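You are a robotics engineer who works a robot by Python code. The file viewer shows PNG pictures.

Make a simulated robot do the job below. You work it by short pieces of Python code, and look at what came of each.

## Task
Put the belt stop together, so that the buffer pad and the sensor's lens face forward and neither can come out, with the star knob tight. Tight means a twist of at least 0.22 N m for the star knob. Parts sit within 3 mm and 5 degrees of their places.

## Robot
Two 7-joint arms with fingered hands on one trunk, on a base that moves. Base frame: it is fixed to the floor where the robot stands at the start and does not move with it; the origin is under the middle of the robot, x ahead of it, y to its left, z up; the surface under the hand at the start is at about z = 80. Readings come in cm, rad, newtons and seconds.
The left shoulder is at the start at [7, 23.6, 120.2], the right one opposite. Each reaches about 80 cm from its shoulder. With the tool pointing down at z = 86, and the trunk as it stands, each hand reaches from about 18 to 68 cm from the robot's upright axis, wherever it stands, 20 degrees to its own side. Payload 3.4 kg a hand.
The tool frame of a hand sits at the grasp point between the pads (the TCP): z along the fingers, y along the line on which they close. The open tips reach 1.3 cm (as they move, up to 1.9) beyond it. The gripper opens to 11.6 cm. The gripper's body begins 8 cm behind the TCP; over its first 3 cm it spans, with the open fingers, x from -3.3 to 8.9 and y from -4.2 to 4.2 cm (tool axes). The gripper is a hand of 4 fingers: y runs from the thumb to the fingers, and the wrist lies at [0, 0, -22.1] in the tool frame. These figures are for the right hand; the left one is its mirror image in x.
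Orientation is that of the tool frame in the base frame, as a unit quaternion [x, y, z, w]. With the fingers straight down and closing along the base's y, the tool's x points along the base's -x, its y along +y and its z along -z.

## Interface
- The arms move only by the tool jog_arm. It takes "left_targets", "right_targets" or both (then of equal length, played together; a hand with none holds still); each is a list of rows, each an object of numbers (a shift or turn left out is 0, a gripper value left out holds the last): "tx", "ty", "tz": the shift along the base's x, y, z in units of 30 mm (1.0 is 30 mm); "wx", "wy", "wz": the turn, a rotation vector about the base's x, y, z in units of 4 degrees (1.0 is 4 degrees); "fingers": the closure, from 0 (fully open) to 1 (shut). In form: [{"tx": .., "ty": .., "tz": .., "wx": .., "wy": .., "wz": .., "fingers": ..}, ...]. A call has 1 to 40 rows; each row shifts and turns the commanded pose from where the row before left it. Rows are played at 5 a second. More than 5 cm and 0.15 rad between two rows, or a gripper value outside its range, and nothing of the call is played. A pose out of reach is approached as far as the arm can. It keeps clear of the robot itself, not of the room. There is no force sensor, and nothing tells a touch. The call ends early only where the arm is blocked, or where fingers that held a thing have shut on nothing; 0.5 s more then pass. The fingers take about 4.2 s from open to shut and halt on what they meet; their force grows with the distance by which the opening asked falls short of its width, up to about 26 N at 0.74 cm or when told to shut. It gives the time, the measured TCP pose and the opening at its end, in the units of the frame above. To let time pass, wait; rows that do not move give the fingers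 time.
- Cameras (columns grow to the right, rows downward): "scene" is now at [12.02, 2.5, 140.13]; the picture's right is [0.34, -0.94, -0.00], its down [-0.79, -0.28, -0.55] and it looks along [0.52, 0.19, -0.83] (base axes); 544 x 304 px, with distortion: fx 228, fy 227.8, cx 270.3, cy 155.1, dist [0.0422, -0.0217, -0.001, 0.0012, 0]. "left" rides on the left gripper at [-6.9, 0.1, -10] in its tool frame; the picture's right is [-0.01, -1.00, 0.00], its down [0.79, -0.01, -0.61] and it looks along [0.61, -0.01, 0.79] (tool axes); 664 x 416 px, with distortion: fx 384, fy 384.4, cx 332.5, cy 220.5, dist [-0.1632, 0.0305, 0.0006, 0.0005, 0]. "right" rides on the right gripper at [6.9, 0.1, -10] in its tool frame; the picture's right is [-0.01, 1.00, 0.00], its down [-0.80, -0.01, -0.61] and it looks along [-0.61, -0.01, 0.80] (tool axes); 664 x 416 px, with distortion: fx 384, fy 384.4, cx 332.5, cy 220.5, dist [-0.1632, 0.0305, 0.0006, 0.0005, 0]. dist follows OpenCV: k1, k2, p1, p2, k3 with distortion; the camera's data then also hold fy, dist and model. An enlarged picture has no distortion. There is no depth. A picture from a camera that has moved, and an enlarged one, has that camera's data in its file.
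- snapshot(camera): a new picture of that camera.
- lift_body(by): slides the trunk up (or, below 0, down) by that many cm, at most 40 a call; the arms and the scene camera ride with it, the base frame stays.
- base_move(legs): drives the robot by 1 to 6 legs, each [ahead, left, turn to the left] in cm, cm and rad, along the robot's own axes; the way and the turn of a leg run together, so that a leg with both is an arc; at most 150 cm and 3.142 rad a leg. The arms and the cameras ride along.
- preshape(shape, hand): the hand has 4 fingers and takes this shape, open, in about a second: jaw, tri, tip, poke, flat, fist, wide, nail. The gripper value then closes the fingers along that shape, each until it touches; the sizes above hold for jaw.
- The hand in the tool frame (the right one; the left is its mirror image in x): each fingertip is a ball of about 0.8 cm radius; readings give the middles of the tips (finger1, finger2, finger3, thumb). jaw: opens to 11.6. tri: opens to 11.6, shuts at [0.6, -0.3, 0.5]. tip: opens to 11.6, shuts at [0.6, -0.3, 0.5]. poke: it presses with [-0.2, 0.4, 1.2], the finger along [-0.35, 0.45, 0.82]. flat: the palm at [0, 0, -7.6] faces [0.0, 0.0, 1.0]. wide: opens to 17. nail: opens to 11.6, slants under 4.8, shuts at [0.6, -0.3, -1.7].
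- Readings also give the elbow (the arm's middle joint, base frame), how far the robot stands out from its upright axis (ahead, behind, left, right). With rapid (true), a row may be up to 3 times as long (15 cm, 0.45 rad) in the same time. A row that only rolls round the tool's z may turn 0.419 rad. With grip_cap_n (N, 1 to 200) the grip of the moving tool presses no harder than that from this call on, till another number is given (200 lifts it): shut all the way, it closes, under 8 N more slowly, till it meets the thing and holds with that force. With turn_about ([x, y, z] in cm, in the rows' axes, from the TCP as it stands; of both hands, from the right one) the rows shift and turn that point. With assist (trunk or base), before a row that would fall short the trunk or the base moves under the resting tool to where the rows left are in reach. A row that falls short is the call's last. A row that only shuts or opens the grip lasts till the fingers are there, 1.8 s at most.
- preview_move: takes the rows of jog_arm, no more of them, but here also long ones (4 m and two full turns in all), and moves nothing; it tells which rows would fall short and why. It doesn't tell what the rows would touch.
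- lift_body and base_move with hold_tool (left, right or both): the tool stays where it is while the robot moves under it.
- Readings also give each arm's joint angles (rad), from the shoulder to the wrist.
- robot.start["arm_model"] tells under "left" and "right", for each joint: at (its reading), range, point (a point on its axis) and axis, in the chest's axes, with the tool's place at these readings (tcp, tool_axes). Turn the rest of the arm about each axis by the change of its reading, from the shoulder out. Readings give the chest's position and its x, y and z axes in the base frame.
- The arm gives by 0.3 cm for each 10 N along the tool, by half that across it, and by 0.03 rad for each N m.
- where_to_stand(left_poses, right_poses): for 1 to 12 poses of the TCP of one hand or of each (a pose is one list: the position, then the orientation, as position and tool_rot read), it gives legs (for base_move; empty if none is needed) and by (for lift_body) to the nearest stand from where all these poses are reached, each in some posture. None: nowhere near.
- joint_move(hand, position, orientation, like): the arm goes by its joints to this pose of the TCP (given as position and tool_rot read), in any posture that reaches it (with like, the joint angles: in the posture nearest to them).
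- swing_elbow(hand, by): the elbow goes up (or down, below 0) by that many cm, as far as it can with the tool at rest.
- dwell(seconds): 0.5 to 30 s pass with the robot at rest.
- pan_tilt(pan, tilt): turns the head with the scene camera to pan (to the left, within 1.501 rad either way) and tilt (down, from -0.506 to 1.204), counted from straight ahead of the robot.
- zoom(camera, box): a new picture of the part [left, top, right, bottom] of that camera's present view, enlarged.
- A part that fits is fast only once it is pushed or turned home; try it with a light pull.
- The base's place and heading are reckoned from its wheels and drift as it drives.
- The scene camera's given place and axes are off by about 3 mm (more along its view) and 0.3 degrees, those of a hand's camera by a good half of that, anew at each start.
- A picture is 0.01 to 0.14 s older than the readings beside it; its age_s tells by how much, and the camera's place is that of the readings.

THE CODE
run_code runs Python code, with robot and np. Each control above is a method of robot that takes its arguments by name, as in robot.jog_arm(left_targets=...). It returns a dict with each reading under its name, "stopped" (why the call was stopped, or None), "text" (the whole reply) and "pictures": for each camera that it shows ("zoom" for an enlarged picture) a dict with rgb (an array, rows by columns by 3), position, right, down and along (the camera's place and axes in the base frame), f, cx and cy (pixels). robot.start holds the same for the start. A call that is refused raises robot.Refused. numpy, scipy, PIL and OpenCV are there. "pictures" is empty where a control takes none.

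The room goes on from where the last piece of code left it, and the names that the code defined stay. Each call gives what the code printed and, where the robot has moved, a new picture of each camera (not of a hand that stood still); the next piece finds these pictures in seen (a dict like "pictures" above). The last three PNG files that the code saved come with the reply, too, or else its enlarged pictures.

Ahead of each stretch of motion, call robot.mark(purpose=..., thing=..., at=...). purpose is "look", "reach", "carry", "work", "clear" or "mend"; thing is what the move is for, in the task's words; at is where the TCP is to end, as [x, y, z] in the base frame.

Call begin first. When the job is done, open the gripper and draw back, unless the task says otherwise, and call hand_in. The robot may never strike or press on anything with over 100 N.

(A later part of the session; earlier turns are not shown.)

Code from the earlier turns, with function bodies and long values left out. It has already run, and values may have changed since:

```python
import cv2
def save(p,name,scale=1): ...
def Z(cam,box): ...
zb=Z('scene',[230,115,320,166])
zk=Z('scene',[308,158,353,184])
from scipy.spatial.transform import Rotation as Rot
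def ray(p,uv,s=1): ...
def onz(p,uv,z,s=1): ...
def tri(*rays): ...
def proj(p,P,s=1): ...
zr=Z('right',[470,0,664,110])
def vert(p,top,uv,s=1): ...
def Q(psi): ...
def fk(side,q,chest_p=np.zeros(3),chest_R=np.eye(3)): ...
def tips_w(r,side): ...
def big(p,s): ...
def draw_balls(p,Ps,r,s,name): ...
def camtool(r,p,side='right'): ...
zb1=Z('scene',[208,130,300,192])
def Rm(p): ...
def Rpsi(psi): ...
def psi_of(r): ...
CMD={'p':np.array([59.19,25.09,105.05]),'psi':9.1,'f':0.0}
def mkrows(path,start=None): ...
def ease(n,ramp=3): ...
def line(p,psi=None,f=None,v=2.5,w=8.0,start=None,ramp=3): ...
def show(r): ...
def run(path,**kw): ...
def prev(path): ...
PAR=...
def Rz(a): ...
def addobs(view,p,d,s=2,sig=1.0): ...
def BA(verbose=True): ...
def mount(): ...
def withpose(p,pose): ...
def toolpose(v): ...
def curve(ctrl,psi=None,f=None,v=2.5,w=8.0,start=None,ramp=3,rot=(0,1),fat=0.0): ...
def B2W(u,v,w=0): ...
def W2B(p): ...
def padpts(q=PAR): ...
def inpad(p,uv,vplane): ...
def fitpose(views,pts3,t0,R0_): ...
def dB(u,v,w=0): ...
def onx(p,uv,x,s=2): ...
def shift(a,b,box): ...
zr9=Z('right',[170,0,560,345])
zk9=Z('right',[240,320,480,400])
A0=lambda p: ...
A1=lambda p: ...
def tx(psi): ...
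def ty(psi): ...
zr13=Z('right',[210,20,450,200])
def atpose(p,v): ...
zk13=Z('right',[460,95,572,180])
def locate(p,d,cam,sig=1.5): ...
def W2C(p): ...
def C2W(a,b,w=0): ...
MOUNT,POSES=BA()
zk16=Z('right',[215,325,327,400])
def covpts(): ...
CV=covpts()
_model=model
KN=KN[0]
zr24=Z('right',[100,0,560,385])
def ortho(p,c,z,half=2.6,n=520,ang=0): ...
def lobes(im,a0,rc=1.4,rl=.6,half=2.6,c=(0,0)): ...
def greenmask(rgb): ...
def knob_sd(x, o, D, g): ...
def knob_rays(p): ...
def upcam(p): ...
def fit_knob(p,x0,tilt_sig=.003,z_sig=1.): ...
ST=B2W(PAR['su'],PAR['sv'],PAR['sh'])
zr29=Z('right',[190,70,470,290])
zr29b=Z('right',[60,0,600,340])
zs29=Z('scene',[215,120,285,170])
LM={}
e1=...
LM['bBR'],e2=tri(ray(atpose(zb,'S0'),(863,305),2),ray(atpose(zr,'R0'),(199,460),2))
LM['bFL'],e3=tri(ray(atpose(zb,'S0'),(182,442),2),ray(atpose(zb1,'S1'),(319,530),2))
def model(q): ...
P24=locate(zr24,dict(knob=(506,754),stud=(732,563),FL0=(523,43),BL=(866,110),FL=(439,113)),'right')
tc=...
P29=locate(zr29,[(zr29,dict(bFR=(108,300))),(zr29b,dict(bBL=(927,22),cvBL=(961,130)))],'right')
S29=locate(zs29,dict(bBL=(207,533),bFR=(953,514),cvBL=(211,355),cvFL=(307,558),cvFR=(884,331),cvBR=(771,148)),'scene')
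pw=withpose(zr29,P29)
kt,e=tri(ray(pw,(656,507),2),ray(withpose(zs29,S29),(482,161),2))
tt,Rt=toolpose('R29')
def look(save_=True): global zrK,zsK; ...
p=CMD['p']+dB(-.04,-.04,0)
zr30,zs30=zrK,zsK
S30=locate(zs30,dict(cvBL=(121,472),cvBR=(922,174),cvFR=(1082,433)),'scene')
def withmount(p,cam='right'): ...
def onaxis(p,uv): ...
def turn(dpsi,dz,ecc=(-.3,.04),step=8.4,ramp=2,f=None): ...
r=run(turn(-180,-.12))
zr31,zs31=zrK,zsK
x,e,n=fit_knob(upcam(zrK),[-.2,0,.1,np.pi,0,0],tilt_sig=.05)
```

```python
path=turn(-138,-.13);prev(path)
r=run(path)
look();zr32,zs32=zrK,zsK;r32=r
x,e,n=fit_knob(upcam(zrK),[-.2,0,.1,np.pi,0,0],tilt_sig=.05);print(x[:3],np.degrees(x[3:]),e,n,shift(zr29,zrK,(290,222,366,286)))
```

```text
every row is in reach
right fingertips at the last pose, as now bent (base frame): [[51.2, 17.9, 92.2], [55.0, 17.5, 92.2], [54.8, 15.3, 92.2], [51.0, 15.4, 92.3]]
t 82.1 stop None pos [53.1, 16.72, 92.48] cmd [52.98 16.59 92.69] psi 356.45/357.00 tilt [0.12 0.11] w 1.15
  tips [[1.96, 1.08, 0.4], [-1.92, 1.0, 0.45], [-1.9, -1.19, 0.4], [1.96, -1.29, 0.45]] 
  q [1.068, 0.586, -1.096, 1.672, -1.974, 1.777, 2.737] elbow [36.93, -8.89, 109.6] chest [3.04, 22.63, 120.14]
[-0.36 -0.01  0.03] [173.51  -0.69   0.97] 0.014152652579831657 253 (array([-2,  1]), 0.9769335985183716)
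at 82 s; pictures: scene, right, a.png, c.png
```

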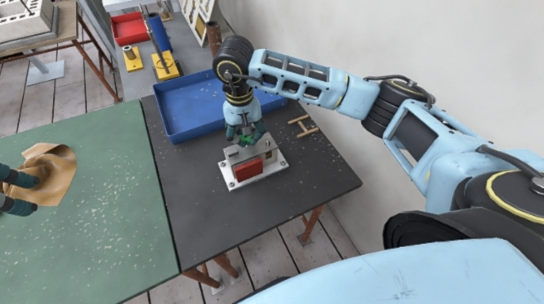

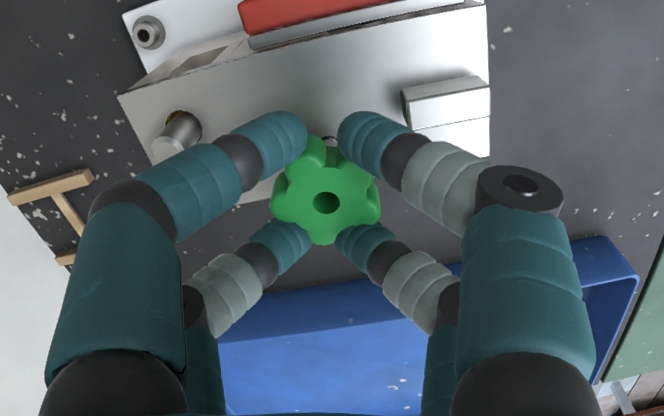

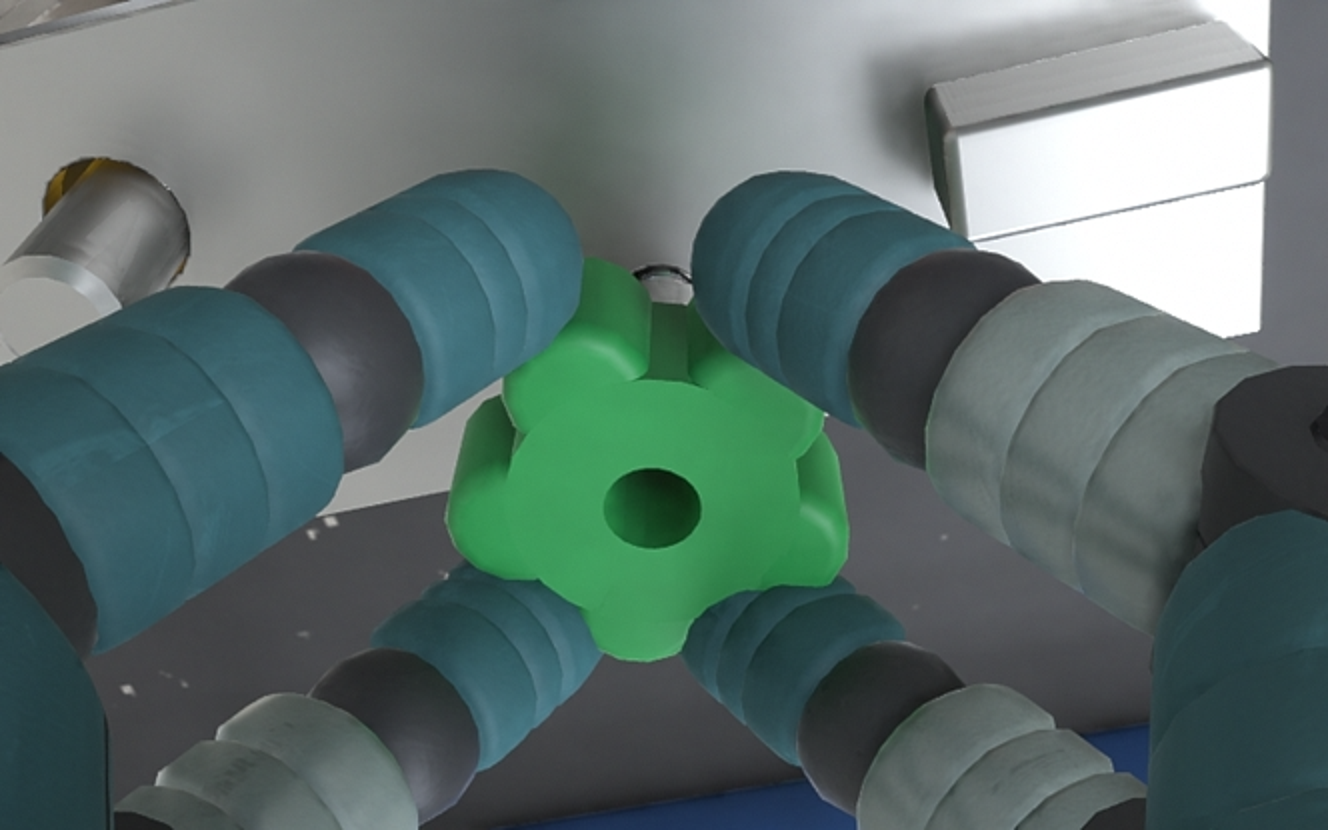

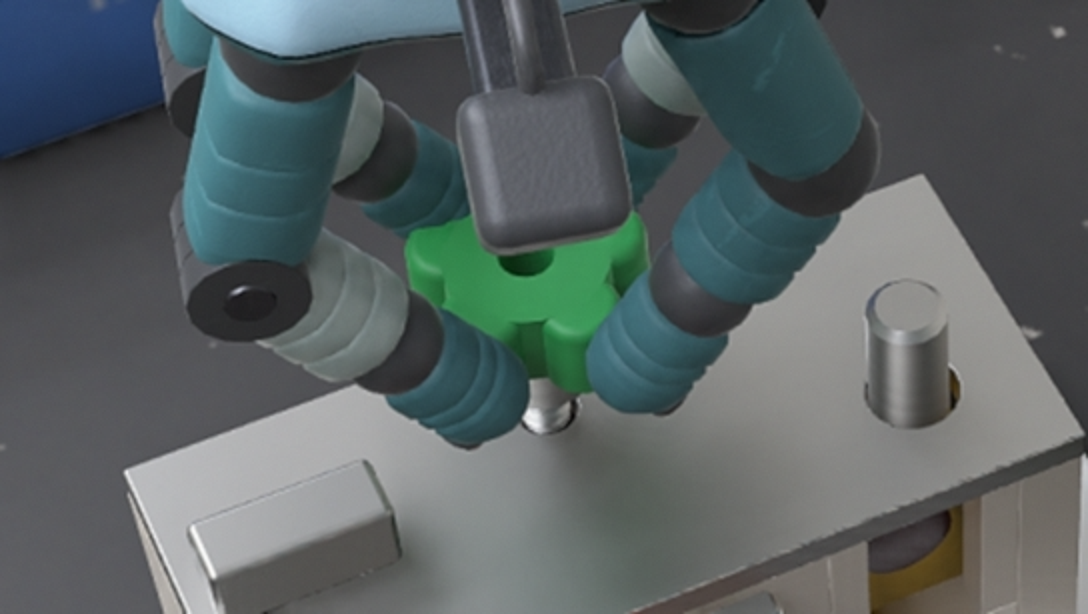

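```python
print('scene',onaxis(withpose(zs31,S30),(525,241.5)),onaxis(withpose(zs32,S30),(526,254)),'hand',onaxis(withmount(zr31),(658,509.5)),onaxis(withmount(zr32),(652,508)))
AX=np.array([53.25,16.62])
def roll(p,psi0,psi1,step=23.,ramp=3):
    n=1
    while np.diff(np.r_[0,ease(n,ramp)]).max()*abs(psi1-psi0)>step: n+=1
    return [(p,psi0+(psi1-psi0)*s,None) for s in ease(n,ramp)]
def windback(psi1,z,f=0.73):
    p=np.r_[AX,z];c=CMD
    return [(c['p'],c['psi'],f),(p,c['psi']+4,None)]+roll(p,c['psi']+4,psi1,ramp=2)
r=run(windback(314.3,92.45))
look();zr33,zs33=zrK,zsK;r33=r
x,e,n=fit_knob(upcam(zrK),[0,0,.1,0,0,0]);print(x[:3],np.degrees(x[3:]),e,n)
```

```text
scene (np.float64(4.772), 0.088) (np.float64(4.475), 0.076) hand (np.float64(4.877), 0.072) (np.float64(4.462), 0.144)
t 86.9 stop None pos [53.37, 16.65, 92.38] cmd [53.25 16.62 92.45] psi 314.10/314.30 tilt [0.09 0.21] w 3.09
  tips [[1.89, 2.34, 0.51], [-1.91, 2.43, 0.41], [-1.81, -2.42, 0.46], [1.91, -2.32, 0.47]] 
  q [1.354, 0.651, -1.466, 1.658, -1.745, 1.56, -2.751] elbow [38.39, -9.78, 115.66] chest [3.02, 22.61, 120.14]
[-0.06 -0.08 -0.44] [24.98 -0.04  0.04] 0.022921586692928275 615
at 87 s; pictures: scene, right, a.png, c.png
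```

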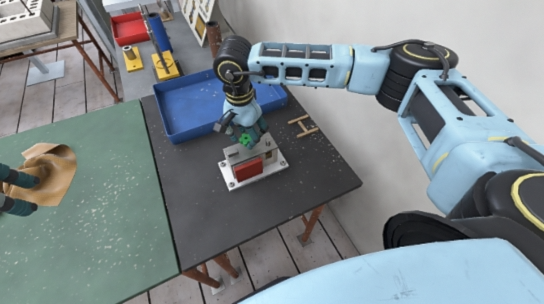

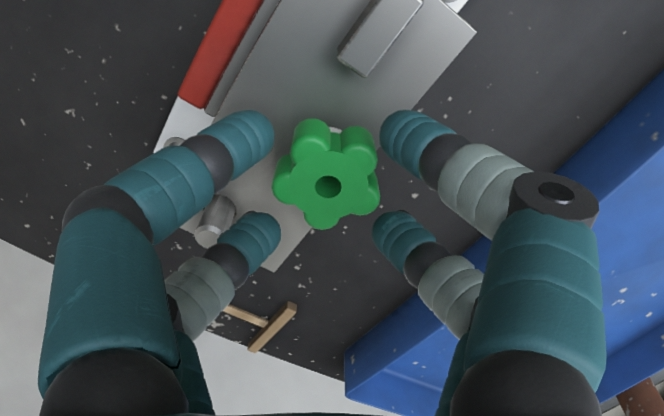

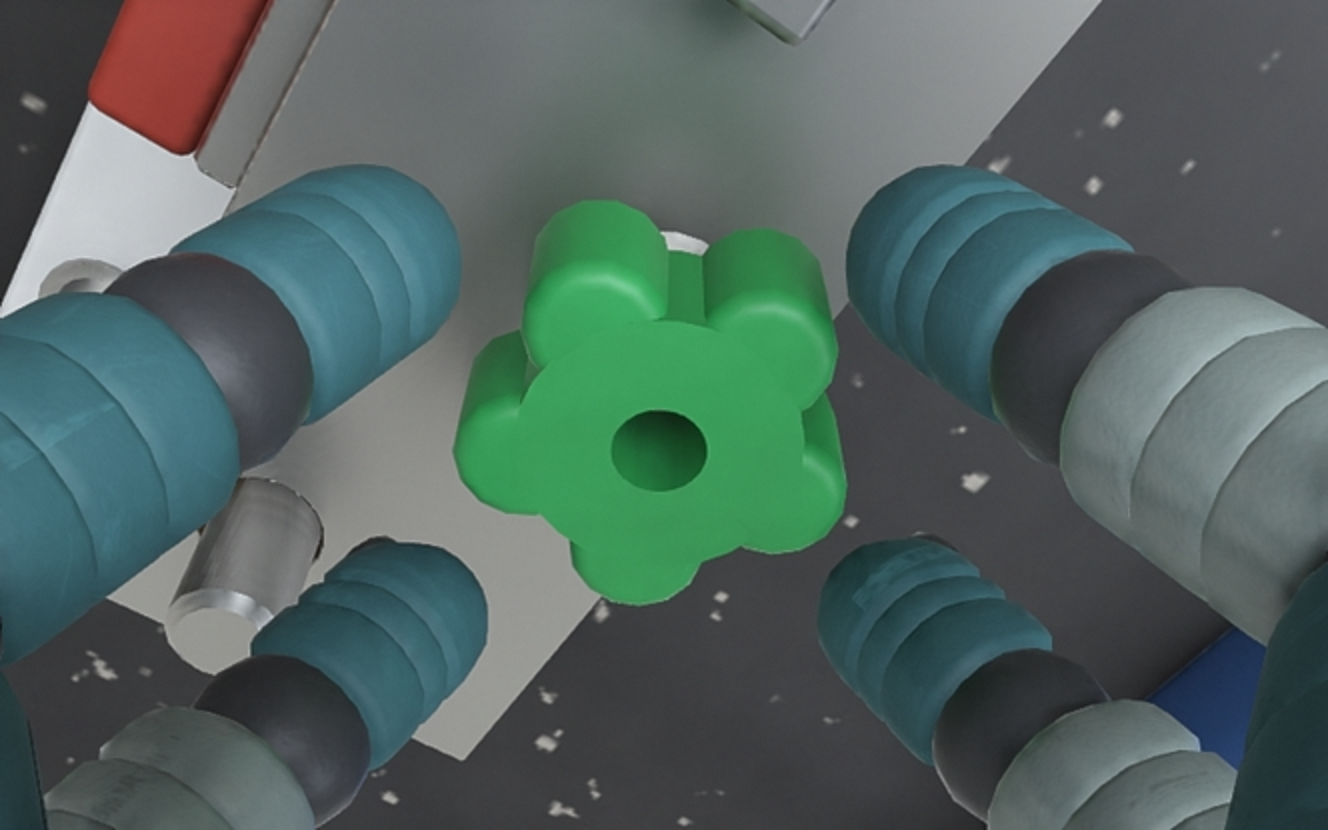

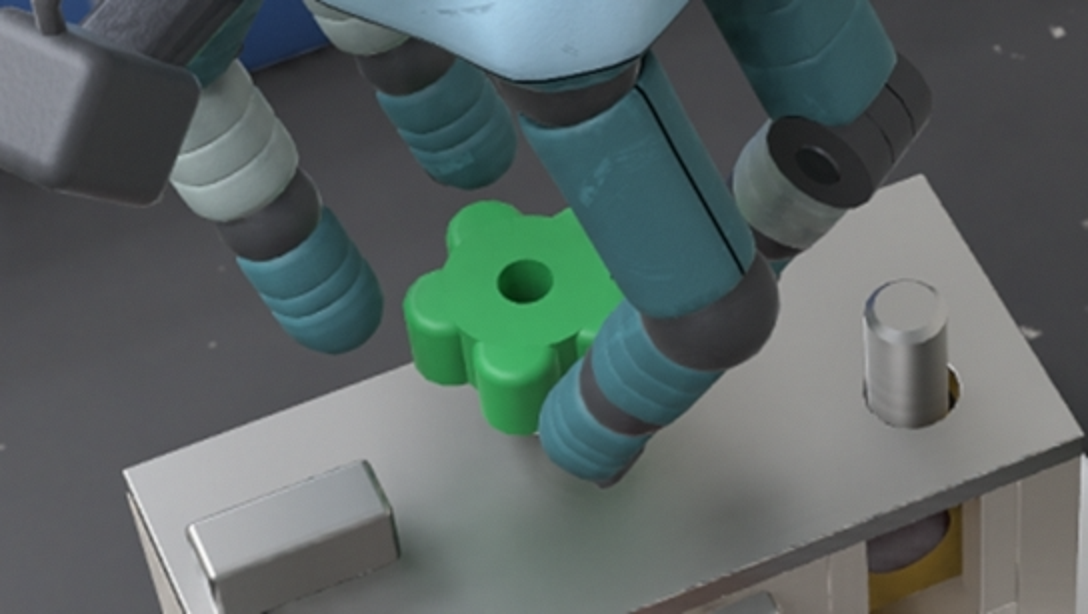

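```python
print('scene',onaxis(withpose(zs33,S30),(525,281)),'hand',onaxis(withmount(zr33),(659,450)))
AX=AX+0.7*(-0.06*tx(314)+0.08*ty(314))[:2];print(AX)
p=np.r_[AX,91.88]
r=run([((p+CMD['p'])/2,309,None),(p,303.3,None),(p,303.3,None),(p,303.3,1.0),(p-[0,0,.05],303.3,None)],grip_cap_n=10)
look();zr34,zs34=zrK,zsK;r34=r
x,e,n=fit_knob(upcam(zrK),[0,0,.1,np.pi,0,0]);print(x[:3],np.degrees(x[3:]),e,n)
```

```text
scene (np.float64(3.835), 0.0) hand (np.float64(3.843), 0.222)
[53.32 16.63]
t 89.9 stop None pos [53.27, 16.67, 91.75] cmd [53.32 16.63 91.83] psi 302.87/303.30 tilt [0.11 0.2 ] w 1.44
  tips [[1.9, 1.79, 0.44], [-1.9, 1.06, 0.42], [-1.87, -1.02, 0.41], [1.86, -1.48, 0.43]] 
  q [1.339, 0.646, -1.463, 1.649, -1.758, 1.557, -2.56] elbow [38.47, -9.66, 115.09] chest [3.0, 22.62, 120.14]
[-0.08 -0.06  0.11] [180.21  -0.03   0.03] 0.013901746112853636 315
at 90 s; pictures: scene, right, a.png, c.png
```

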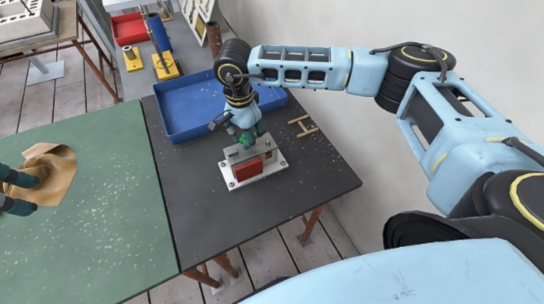

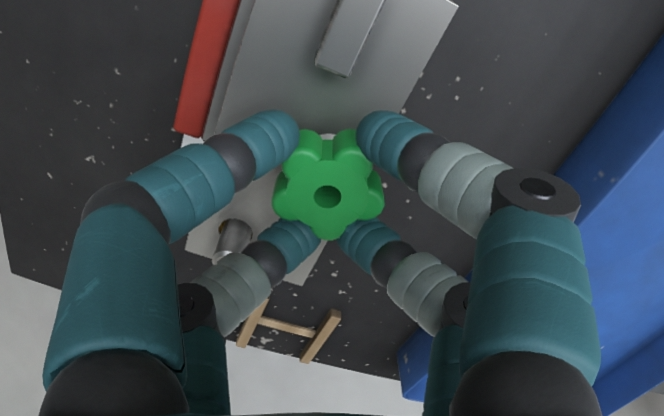

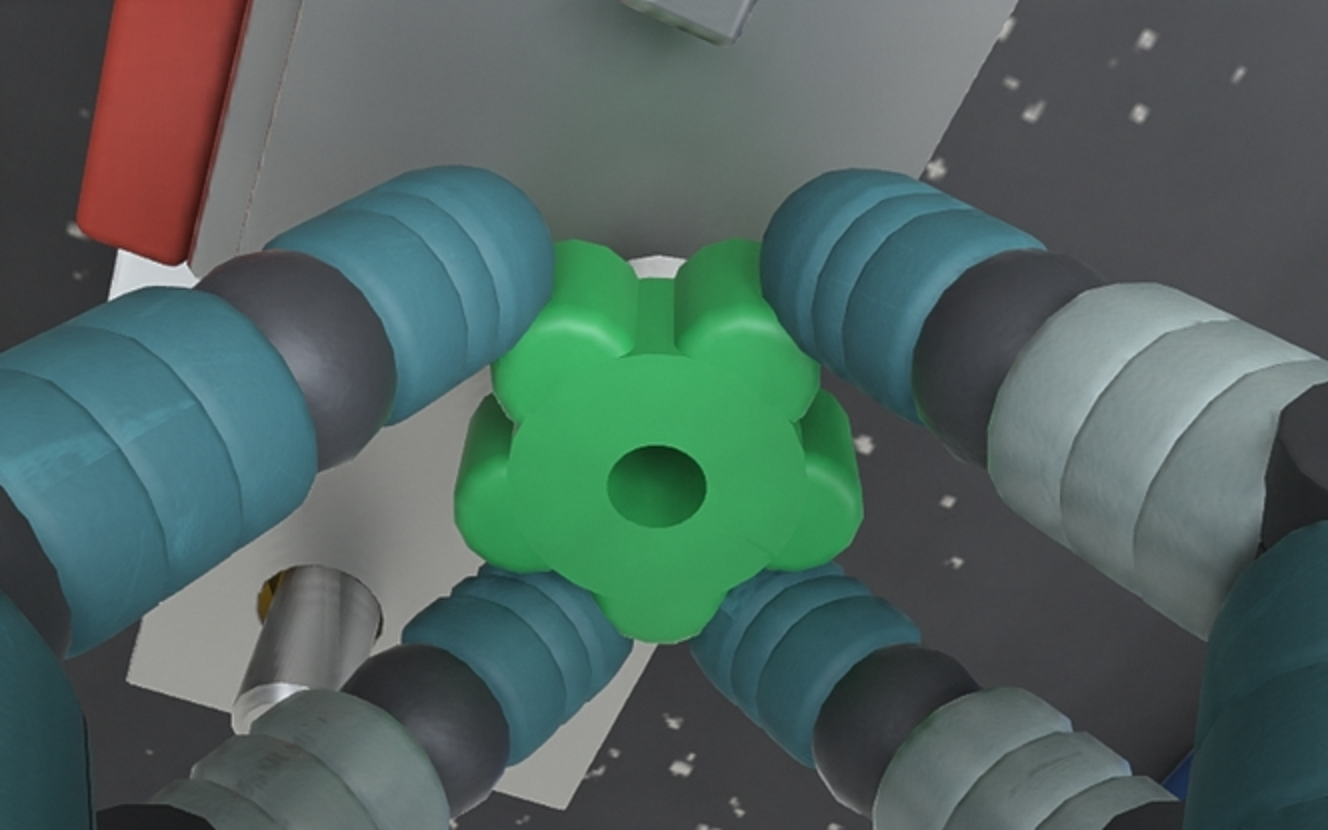

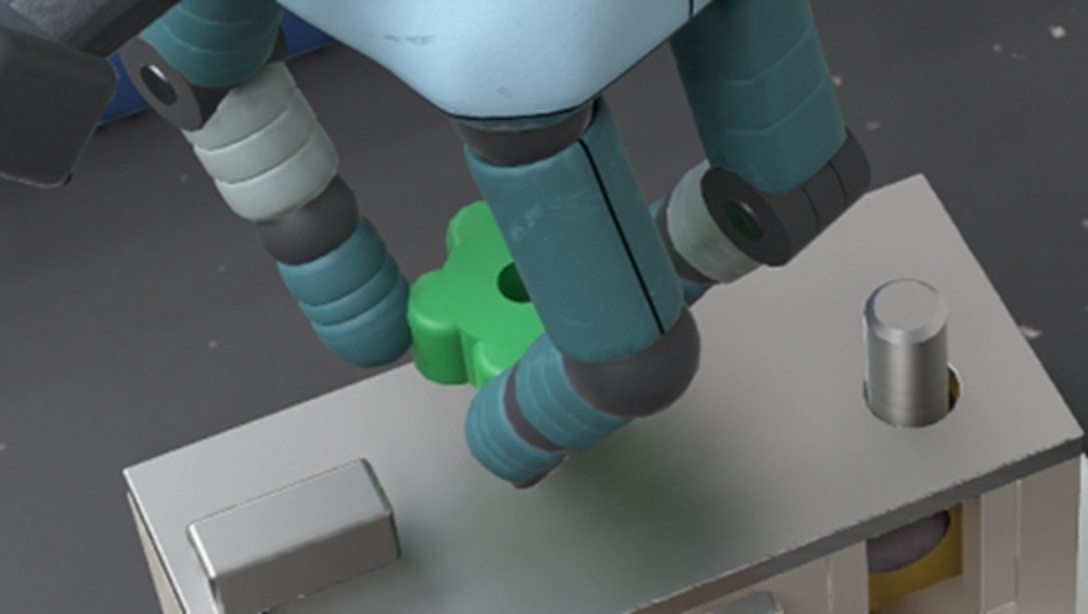

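```python
def stroke(dpsi,dz,step=16.):
    c=CMD;pa=roll(c['p'],c['psi'],c['psi']+dpsi,step=step,ramp=2);n=len(pa)
    return [(c['p']+[0,0,dz*(.5 if i<n-1 else 1)],ps,None) for i,(p,ps,_) in enumerate(pa)]
r=run(stroke(-288,-.12))
look();zr35,zs35=zrK,zsK;r35=r
x,e,n=fit_knob(upcam(zrK),[0,0,.1,np.pi,0,0]);print(x[:3],np.degrees(x[3:]),e,n,shift(zr34,zrK,(290,212,366,276)))
```

```text
t 94.5 stop None pos [53.33, 16.67, 91.66] cmd [53.32 16.63 91.71] psi 14.93/15.30 tilt [-0.27  0.31] w 1.44
  tips [[1.93, 1.63, 0.36], [-1.9, 1.06, 0.42], [-1.92, -0.84, 0.43], [1.86, -1.48, 0.43]] 
  q [1.084, 0.592, -1.138, 1.656, -1.967, 1.738, 2.414] elbow [37.42, -9.14, 110.09] chest [3.03, 22.63, 120.09]
[-0.13 -0.03  0.13] [181.69  -0.01   0.06] 0.017033817992501765 301 (array([-1,  3]), 0.9587629437446594)
at 94 s; pictures: scene, right, a.png, c.png
```

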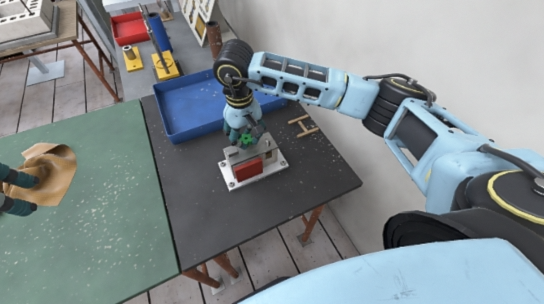

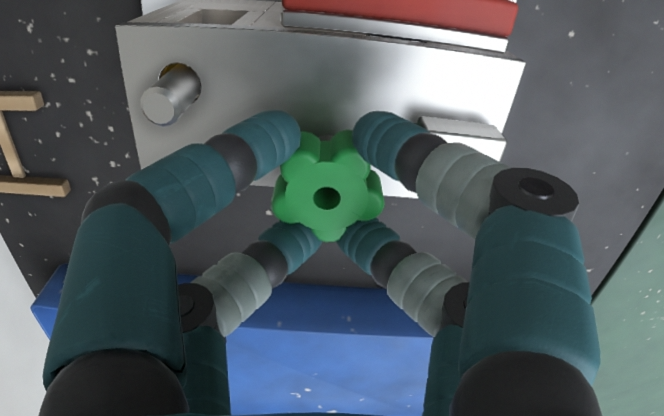

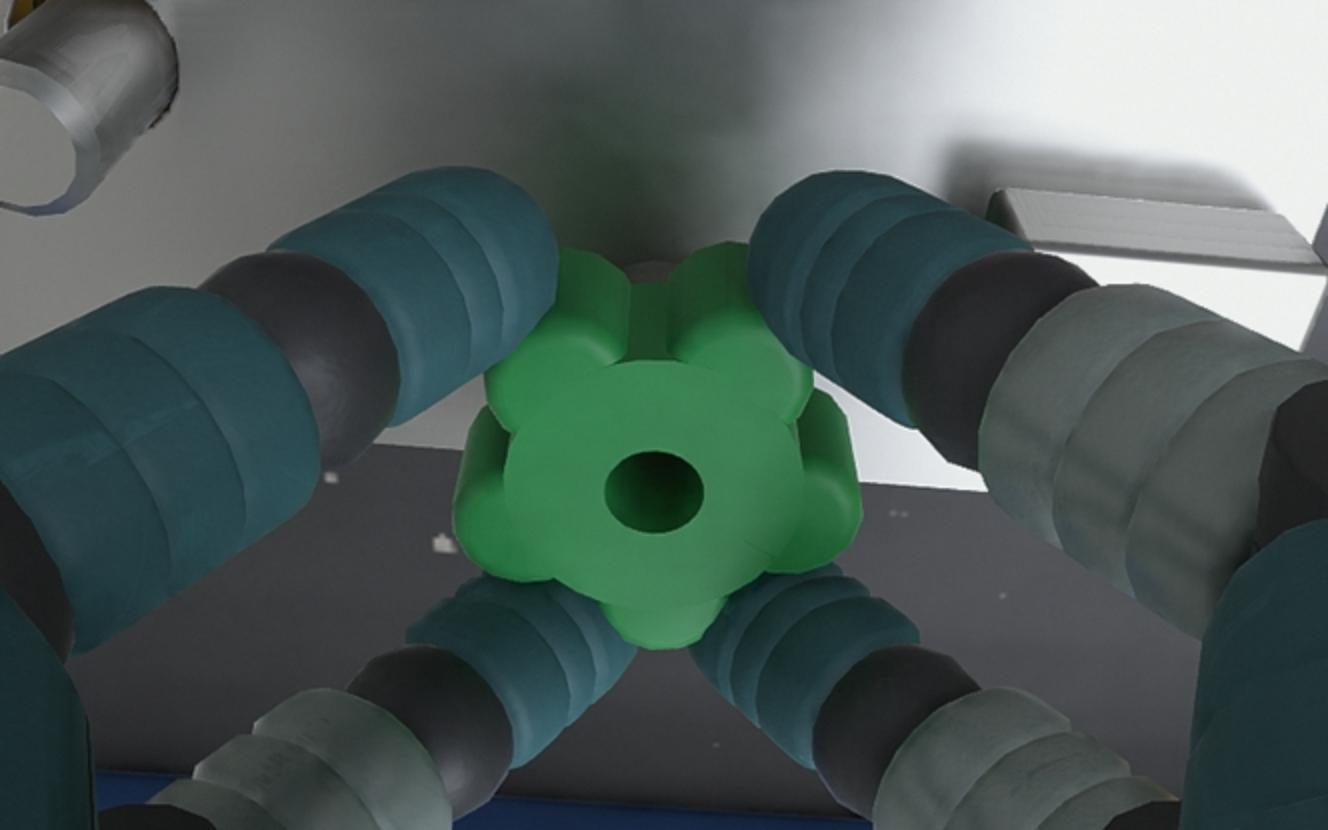

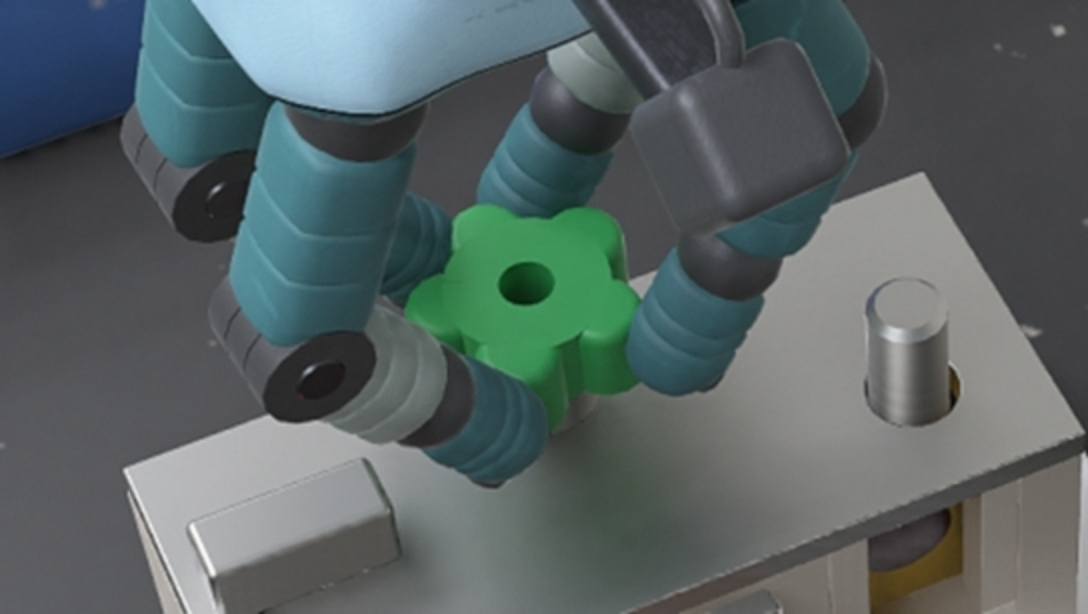

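```python
def subshift(a,b,box,m=10):
    x0,y0,x1,y1=box
    A=cv2.cvtColor(a['rgb'],cv2.COLOR_RGB2GRAY).astype(np.float32);Bm=cv2.cvtColor(b['rgb'],cv2.COLOR_RGB2GRAY).astype(np.float32)
    M=cv2.matchTemplate(Bm[y0-m:y1+m,x0-m:x1+m],A[y0:y1,x0:x1],cv2.TM_CCOEFF_NORMED);_,mx,_,(i,j)=cv2.minMaxLoc(M)
    if not(0<i<2*m and 0<j<2*m): return np.array([np.nan,np.nan]),mx
    q=lambda l,c,r_:(l-r_)/2/(l-2*c+r_)
    return np.array([i-m+q(*M[j,i-1:i+2]),j-m+q(*M[j-1:j+2,i])]),mx
def knob_w(z):
    a,m1=subshift(zs33,z,(243,125,283,157),m=18);b,m2=subshift(zs33,z,(425,132,490,222))
    return onaxis(withpose(zs33,S30),np.array([525,281])+2*(a-b)),round(m1,2),round(m2,2)
def kfit():
    best=min((fit_knob(upcam(zrK),[0,0,.1,np.pi+np.radians(a),0,0]) for a in (0,18,-18,36)),key=lambda t:t[1]);x=best[0]
    yaw=(np.degrees(x[3])-180+36)%72-36;print('knob in tool',x[:3],'yaw %.1f'%yaw,'e %.3f'%best[1]);return x,yaw
print(knob_w(zs35))
def back(psi1,dz=0.):
    c=CMD;p=np.r_[AX,c['p'][2]+dz]
    return [(c['p'],c['psi'],0.74)]+roll(p,c['psi'],psi1,ramp=2)
r=run(back(303.3,.03));look(False);x,yaw=kfit()
if abs(yaw)<6:
    r=run([(CMD['p'],CMD['psi'],1.0)]+stroke(-288,-.1));look();x,yaw=kfit();print(knob_w(zsK))
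```

```text
((np.float64(3.742), 0.0), 0.99, 0.94)
t 98.7 stop None pos [53.24, 16.6, 91.58] cmd [53.32 16.63 91.74] psi 303.18/303.30 tilt [-0.16 -0.05] w 3.27
  tips [[1.89, 2.31, 0.43], [-1.86, 2.25, 0.41], [-1.94, -2.38, 0.48], [1.9, -2.3, 0.4]] 
  q [1.346, 0.653, -1.473, 1.658, -1.756, 1.545, -2.56] elbow [38.02, -10.17, 115.17] chest [3.02, 22.62, 120.09]
knob in tool [-0.03 -0.08  0.11] yaw 1.8 e 0.022
t 104.7 stop None pos [53.4, 16.58, 91.56] cmd [53.32 16.63 91.64] psi 14.93/15.30 tilt [-0.37  0.18] w 1.38
  tips [[1.86, 1.71, 0.44], [-1.97, 1.07, 0.45], [-1.87, -0.75, 0.4], [1.92, -1.43, 0.35]] 
  q [1.072, 0.593, -1.126, 1.662, -1.977, 1.74, 2.41] elbow [36.75, -9.13, 109.78] chest [3.07, 22.78, 120.1]
knob in tool [-0.12 -0.08  0.13] yaw 3.1 e 0.017
((np.float64(3.646), 0.004), 0.98, 0.92)
at 105 s; pictures: scene, a.png, c.png
```

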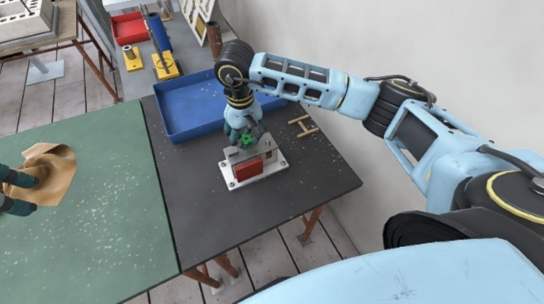

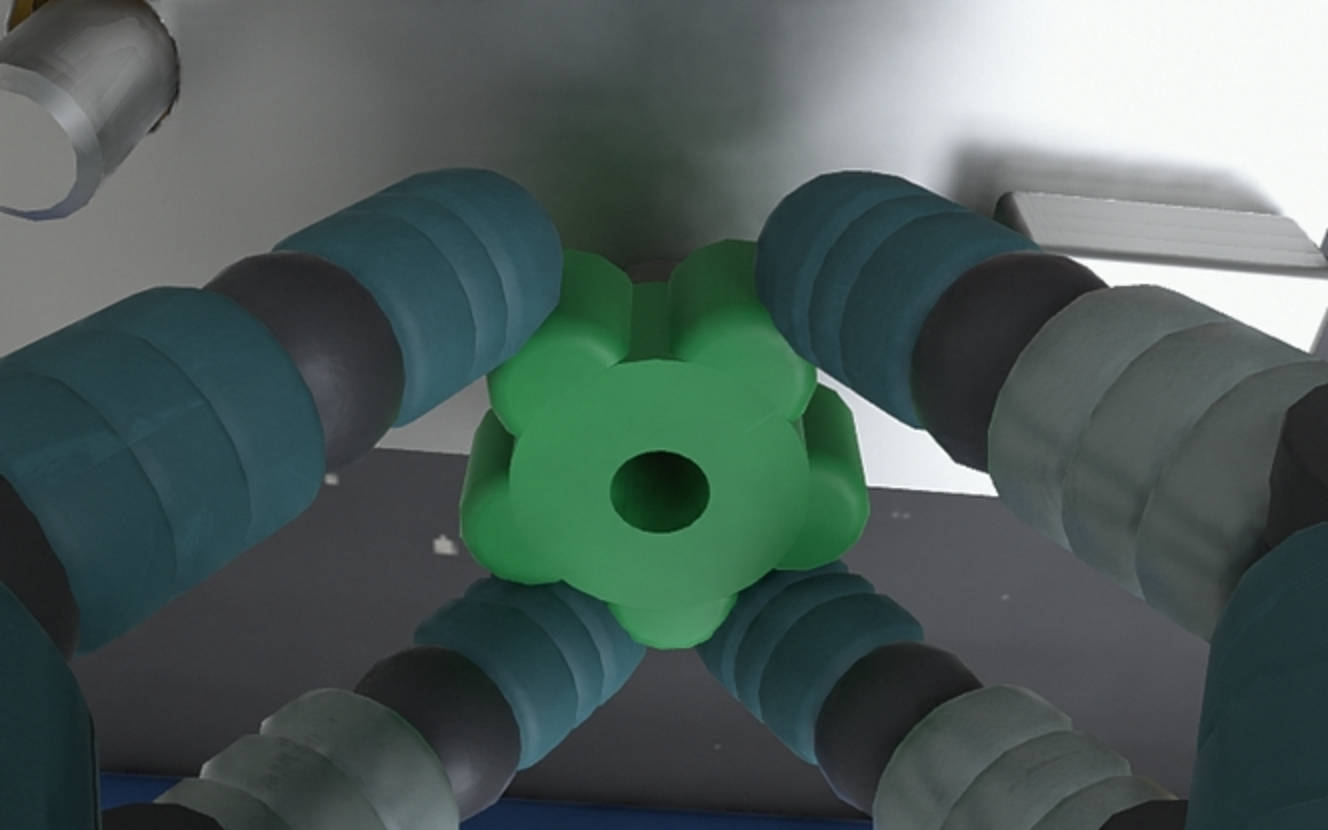

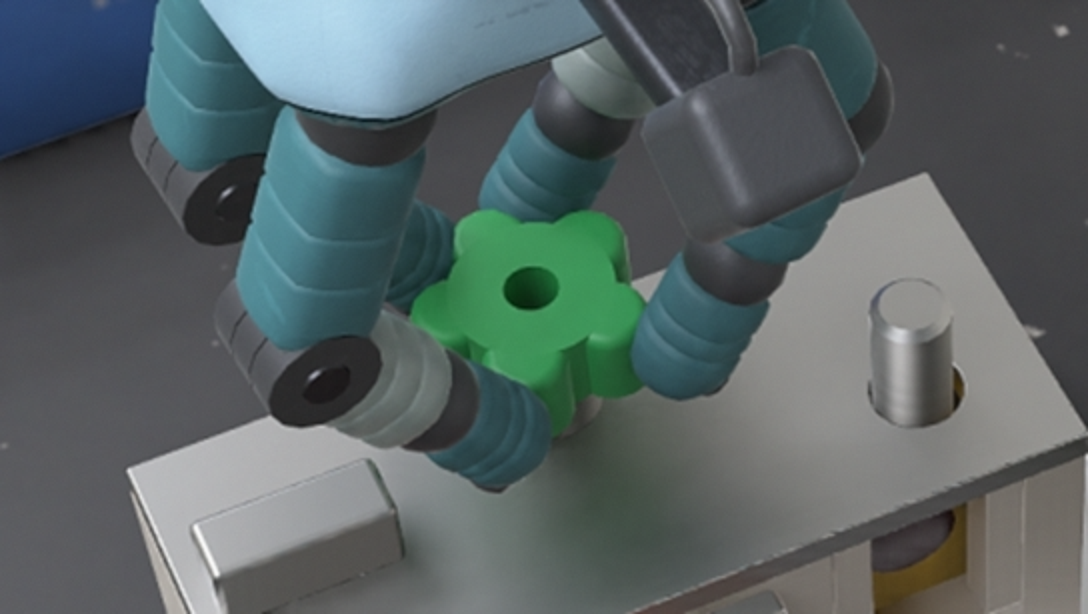

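```python
AX=AX+[.02,.04]
for i in range(2):
    psi1=CMD['psi']+288+yaw
    r=run(back(psi1,.06))
    r=run([(CMD['p'],CMD['psi'],1.0)]+stroke(-288,-.1));look();x,yaw=kfit();kw=knob_w(zsK);print(kw)
    if abs(yaw)>5 or r['stopped']: break
```

```text
t 108.9 stop None pos [53.33, 16.76, 91.59] cmd [53.34 16.67 91.7 ] psi 306.25/306.35 tilt [-0.05 -0.1 ] w 2.88
  tips [[1.79, 2.35, 0.65], [-1.96, 2.39, 0.53], [-1.97, -2.31, 0.45], [1.88, -2.28, 0.45]] 
  q [1.342, 0.649, -1.47, 1.655, -1.758, 1.545, -2.616] elbow [38.34, -9.92, 115.4] chest [2.79, 22.67, 120.07]
t 114.9 stop None pos [53.2, 16.81, 91.48] cmd [53.34 16.67 91.6 ] psi 17.72/18.35 tilt [0.21 0.15] w 1.33
  tips [[1.8, 1.56, 0.29], [-1.92, 1.07, 0.44], [-1.93, -1.03, 0.32], [1.92, -1.47, 0.39]] 
  q [1.087, 0.592, -1.15, 1.646, -1.96, 1.728, 2.36] elbow [37.04, -8.98, 110.27] chest [2.9, 22.74, 120.22]
knob in tool [-0.16 -0.04  0.11] yaw 0.6 e 0.019
((np.float64(3.532), 0.01), 0.97, 0.92)
t 119.1 stop None pos [53.37, 16.72, 91.67] cmd [53.34 16.67 91.66] psi 306.51/306.90 tilt [-0.15 -0.05] w 3.08
  tips [[1.87, 2.22, 0.32], [-1.86, 2.24, 0.58], [-1.96, -2.31, 0.37], [1.94, -2.28, 0.52]] 
  q [1.347, 0.653, -1.478, 1.655, -1.754, 1.539, -2.621] elbow [38.33, -10.09, 115.41] chest [2.88, 22.77, 120.16]
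t 125.5 stop None pos [53.36, 16.69, 91.34] cmd [53.34 16.67 91.56] psi 18.64/18.90 tilt [-0.26  0.19] w 1.63
  tips [[1.92, 1.52, 0.42], [-1.9, 0.98, 0.36], [-1.8, -0.99, 0.4], [1.85, -1.66, 0.39]] 
  q [1.1, 0.595, -1.164, 1.651, -1.955, 1.719, 2.353] elbow [37.33, -9.04, 110.18] chest [2.86, 22.78, 120.13]
knob in tool [-0.11  0.01  0.01] yaw 0.4 e 0.019
((np.float64(3.438), 0.012), 0.98, 0.94)
at 126 s; pictures: scene, right, a.png, c.png
```

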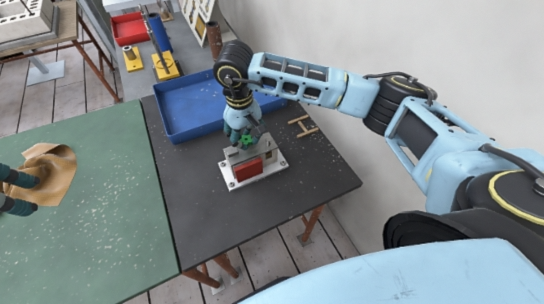

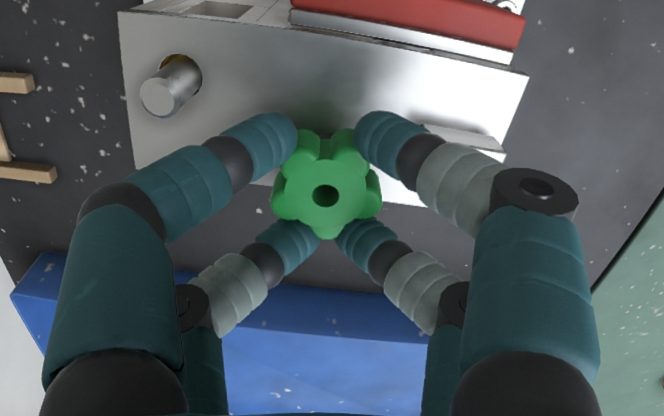

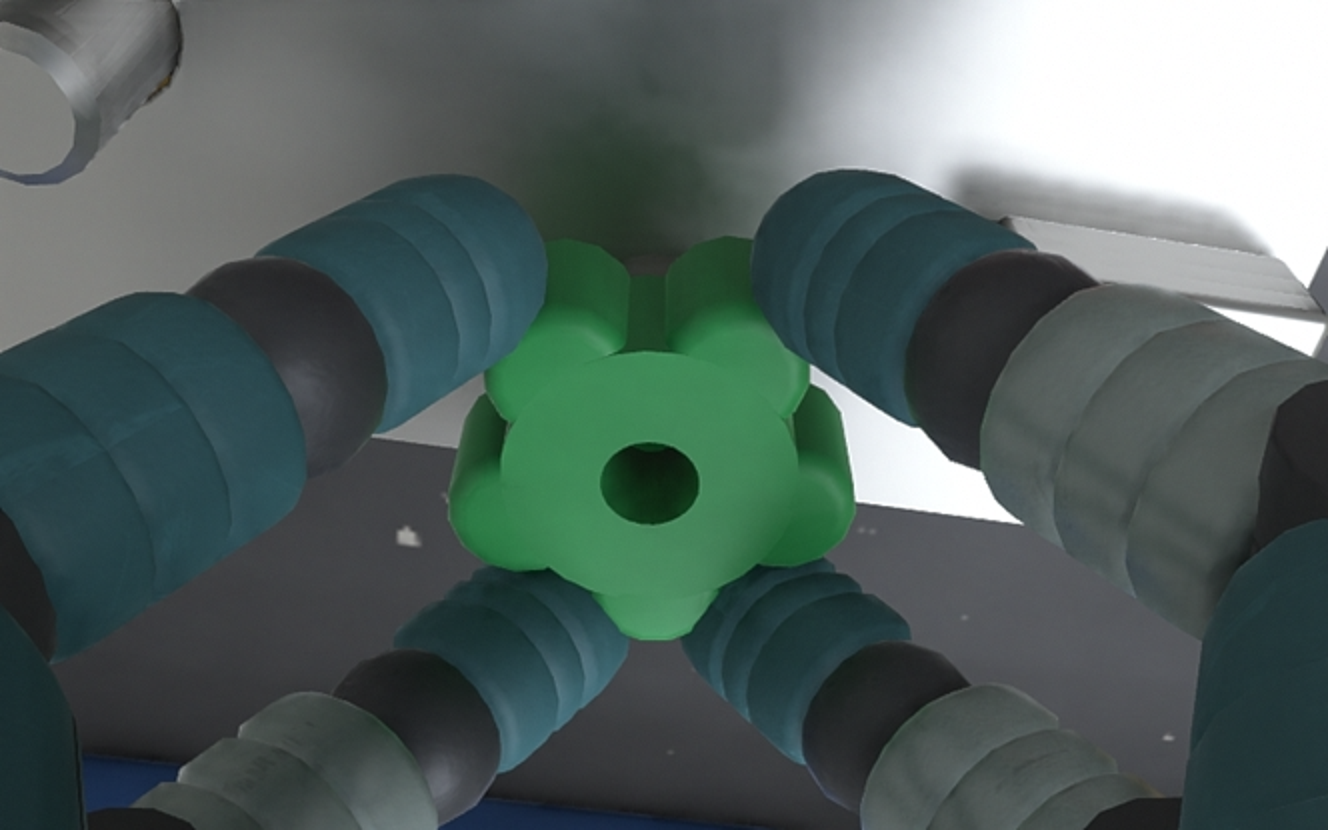

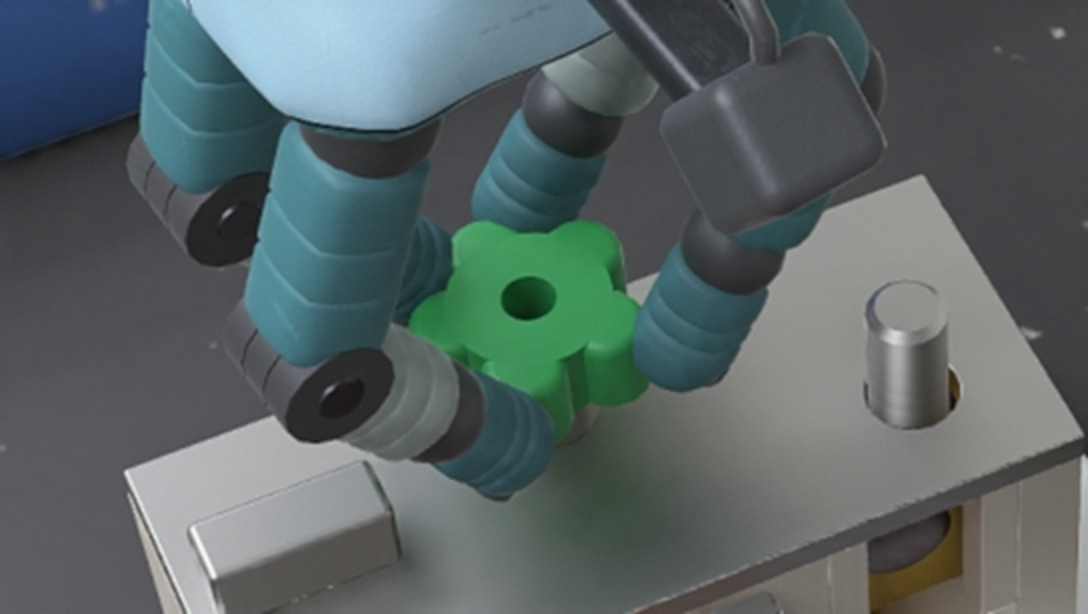

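```python
def hub_depth(p,uv,top,rad):
    o,d=ray(p,uv,2);a=d[:2]@d[:2];b=2*d[:2]@(o-top)[:2];c=((o-top)[:2]**2).sum()-rad**2
    t=(-b-np.sqrt(b*b-4*a*c))/2/a;return top[2]-(o+t*d)[2]
pk=atpose(zk16,'R16')
rads=[2*tri(ray(pk,uv,2),(KN,np.array([0,0,1.])))[1][0] for uv in [(560,245),(832,245)]];print(rads);rad=np.mean(rads)
print('height',hub_depth(pk,(697,153),KN,rad),hub_depth(atpose(zk9,'R9'),(297,215),KN,rad))
print('table',tri(ray(pk,(103,162),2),ray(atpose(zk13,'R13'),(76,219),2),ray(atpose(zk,'S0'),(192,276),2)),KN[2],PAR['bz'])
zz=Z('scene',[229,130,267,152]);save(zz,'a.png',2)
im=big(zz,2);pz=withpose(zz,S30);th=np.linspace(0,2*np.pi,60)
for w,rr,col in ((.59,rad,(255,0,0)),(3.438,.43,(255,0,0))):
    uv=proj(pz,B2W(PAR['su'],PAR['sv'],w)+np.c_[rr*np.cos(th),rr*np.sin(th),0*th],2)
    for q in uv: cv2.circle(im,(int(round(q[0])),int(round(q[1]))),1,col,-1)
save(im,'b.png')
```

```text
[0.896, 0.894]
height 2.7335137299457983 2.720100290551983
table (array([48.67,  1.66, 80.09]), [0.012, 0.015, 0.018]) 82.80422636926055 88.11419190307916
at 126 s; pictures: a.png, b.png
```

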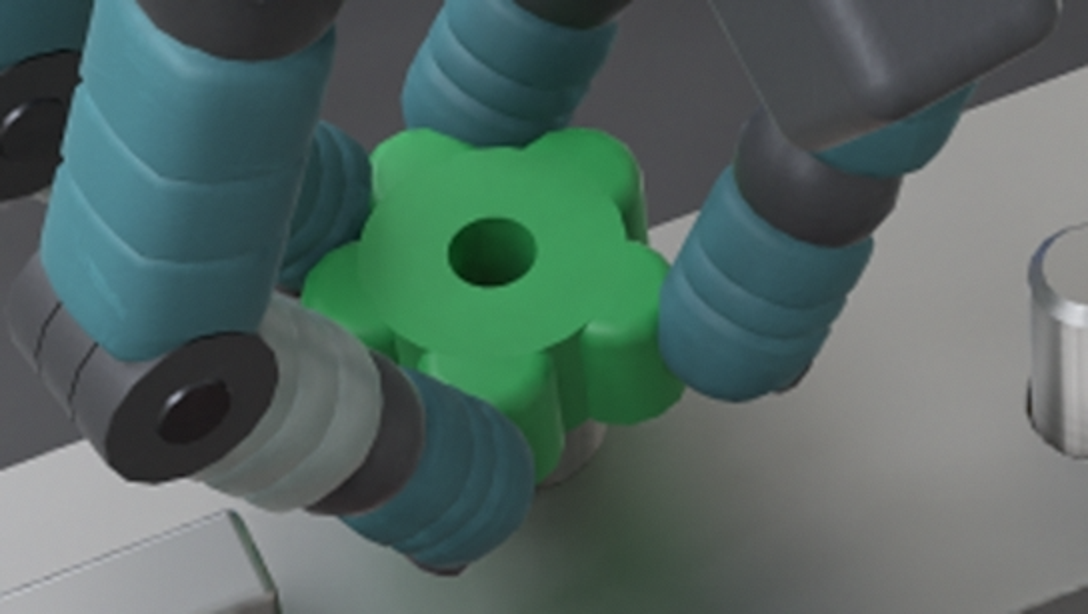

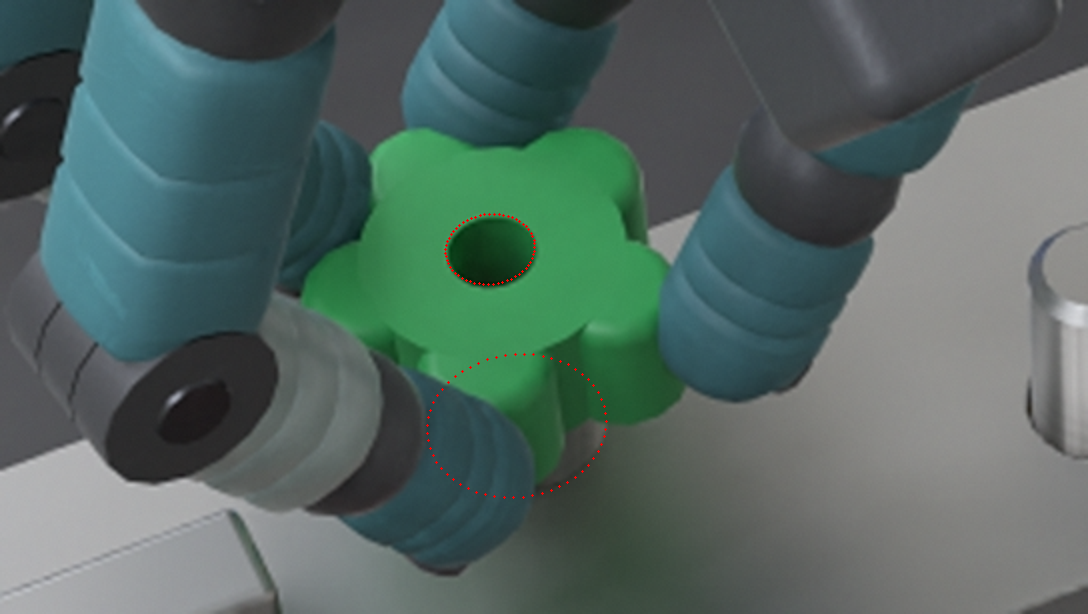

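```python
r=run(back(CMD['psi']+288+yaw,0.0))
r=run([(CMD['p']-[0,0,.0],CMD['psi'],1.0)]+stroke(-200,-.08));look(False);x,yaw=kfit()
for i in range(2):
    if abs(yaw)>4.5 or r['stopped']: break
    r=run(stroke(-44,-.015,step=12));look(False);x,yaw=kfit()
look();print(knob_w(zsK))
```

```text
t 129.7 stop None pos [53.42, 16.64, 91.41] cmd [53.34 16.67 91.56] psi 306.87/307.26 tilt [ 0. -0.] w 2.97
  tips [[1.97, 2.25, 0.41], [-1.85, 2.25, 0.51], [-2.0, -2.31, 0.51], [1.9, -2.33, 0.48]] 
  q [1.349, 0.651, -1.487, 1.653, -1.752, 1.531, -2.627] elbow [38.22, -9.94, 115.6] chest [2.88, 22.77, 120.12]
t 134.4 stop None pos [53.47, 16.63, 91.36] cmd [53.34 16.67 91.48] psi 106.83/107.26 tilt [ 0.09 -0.07] w 1.22
  tips [[1.99, 1.54, 0.35], [-1.88, 1.14, 0.3], [-1.89, -0.91, 0.46], [1.91, -1.52, 0.39]] 
  q [1.182, 0.625, -1.274, 1.651, -1.88, 1.649, 0.833] elbow [37.08, -9.47, 112.08] chest [2.85, 22.79, 120.13]
knob in tool [-0.23  0.01 -0.02] yaw 4.2 e 0.030
t 135.9 stop None pos [53.3, 16.73, 91.3] cmd [53.34 16.67 91.47] psi 62.83/63.26 tilt [-0.1  -0.06] w 1.33
  tips [[1.87, 1.63, 0.39], [-1.88, 1.14, 0.3], [-1.89, -0.91, 0.46], [1.91, -1.52, 0.39]] 
  q [1.133, 0.613, -1.213, 1.653, -1.922, 1.684, 1.59] elbow [37.22, -9.75, 110.93] chest [2.86, 22.79, 120.12]
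knob in tool [-0.18  0.01  0.05] yaw 3.9 e 0.025
t 137.5 stop None pos [53.26, 16.73, 91.3] cmd [53.34 16.67 91.45] psi 18.89/19.26 tilt [0.08 0.24] w 1.26
  tips [[1.87, 1.49, 0.37], [-1.88, 1.14, 0.3], [-1.89, -0.91, 0.46], [1.91, -1.52, 0.39]] 
  q [1.08, 0.59, -1.143, 1.648, -1.967, 1.733, 2.339] elbow [37.06, -8.92, 110.11] chest [2.87, 22.8, 120.12]
knob in tool [-0.18 -0.02  0.07] yaw 5.0 e 0.019
((np.float64(3.342), 0.006), 0.98, 0.94)
at 138 s; pictures: scene, right, a.png, c.png
```

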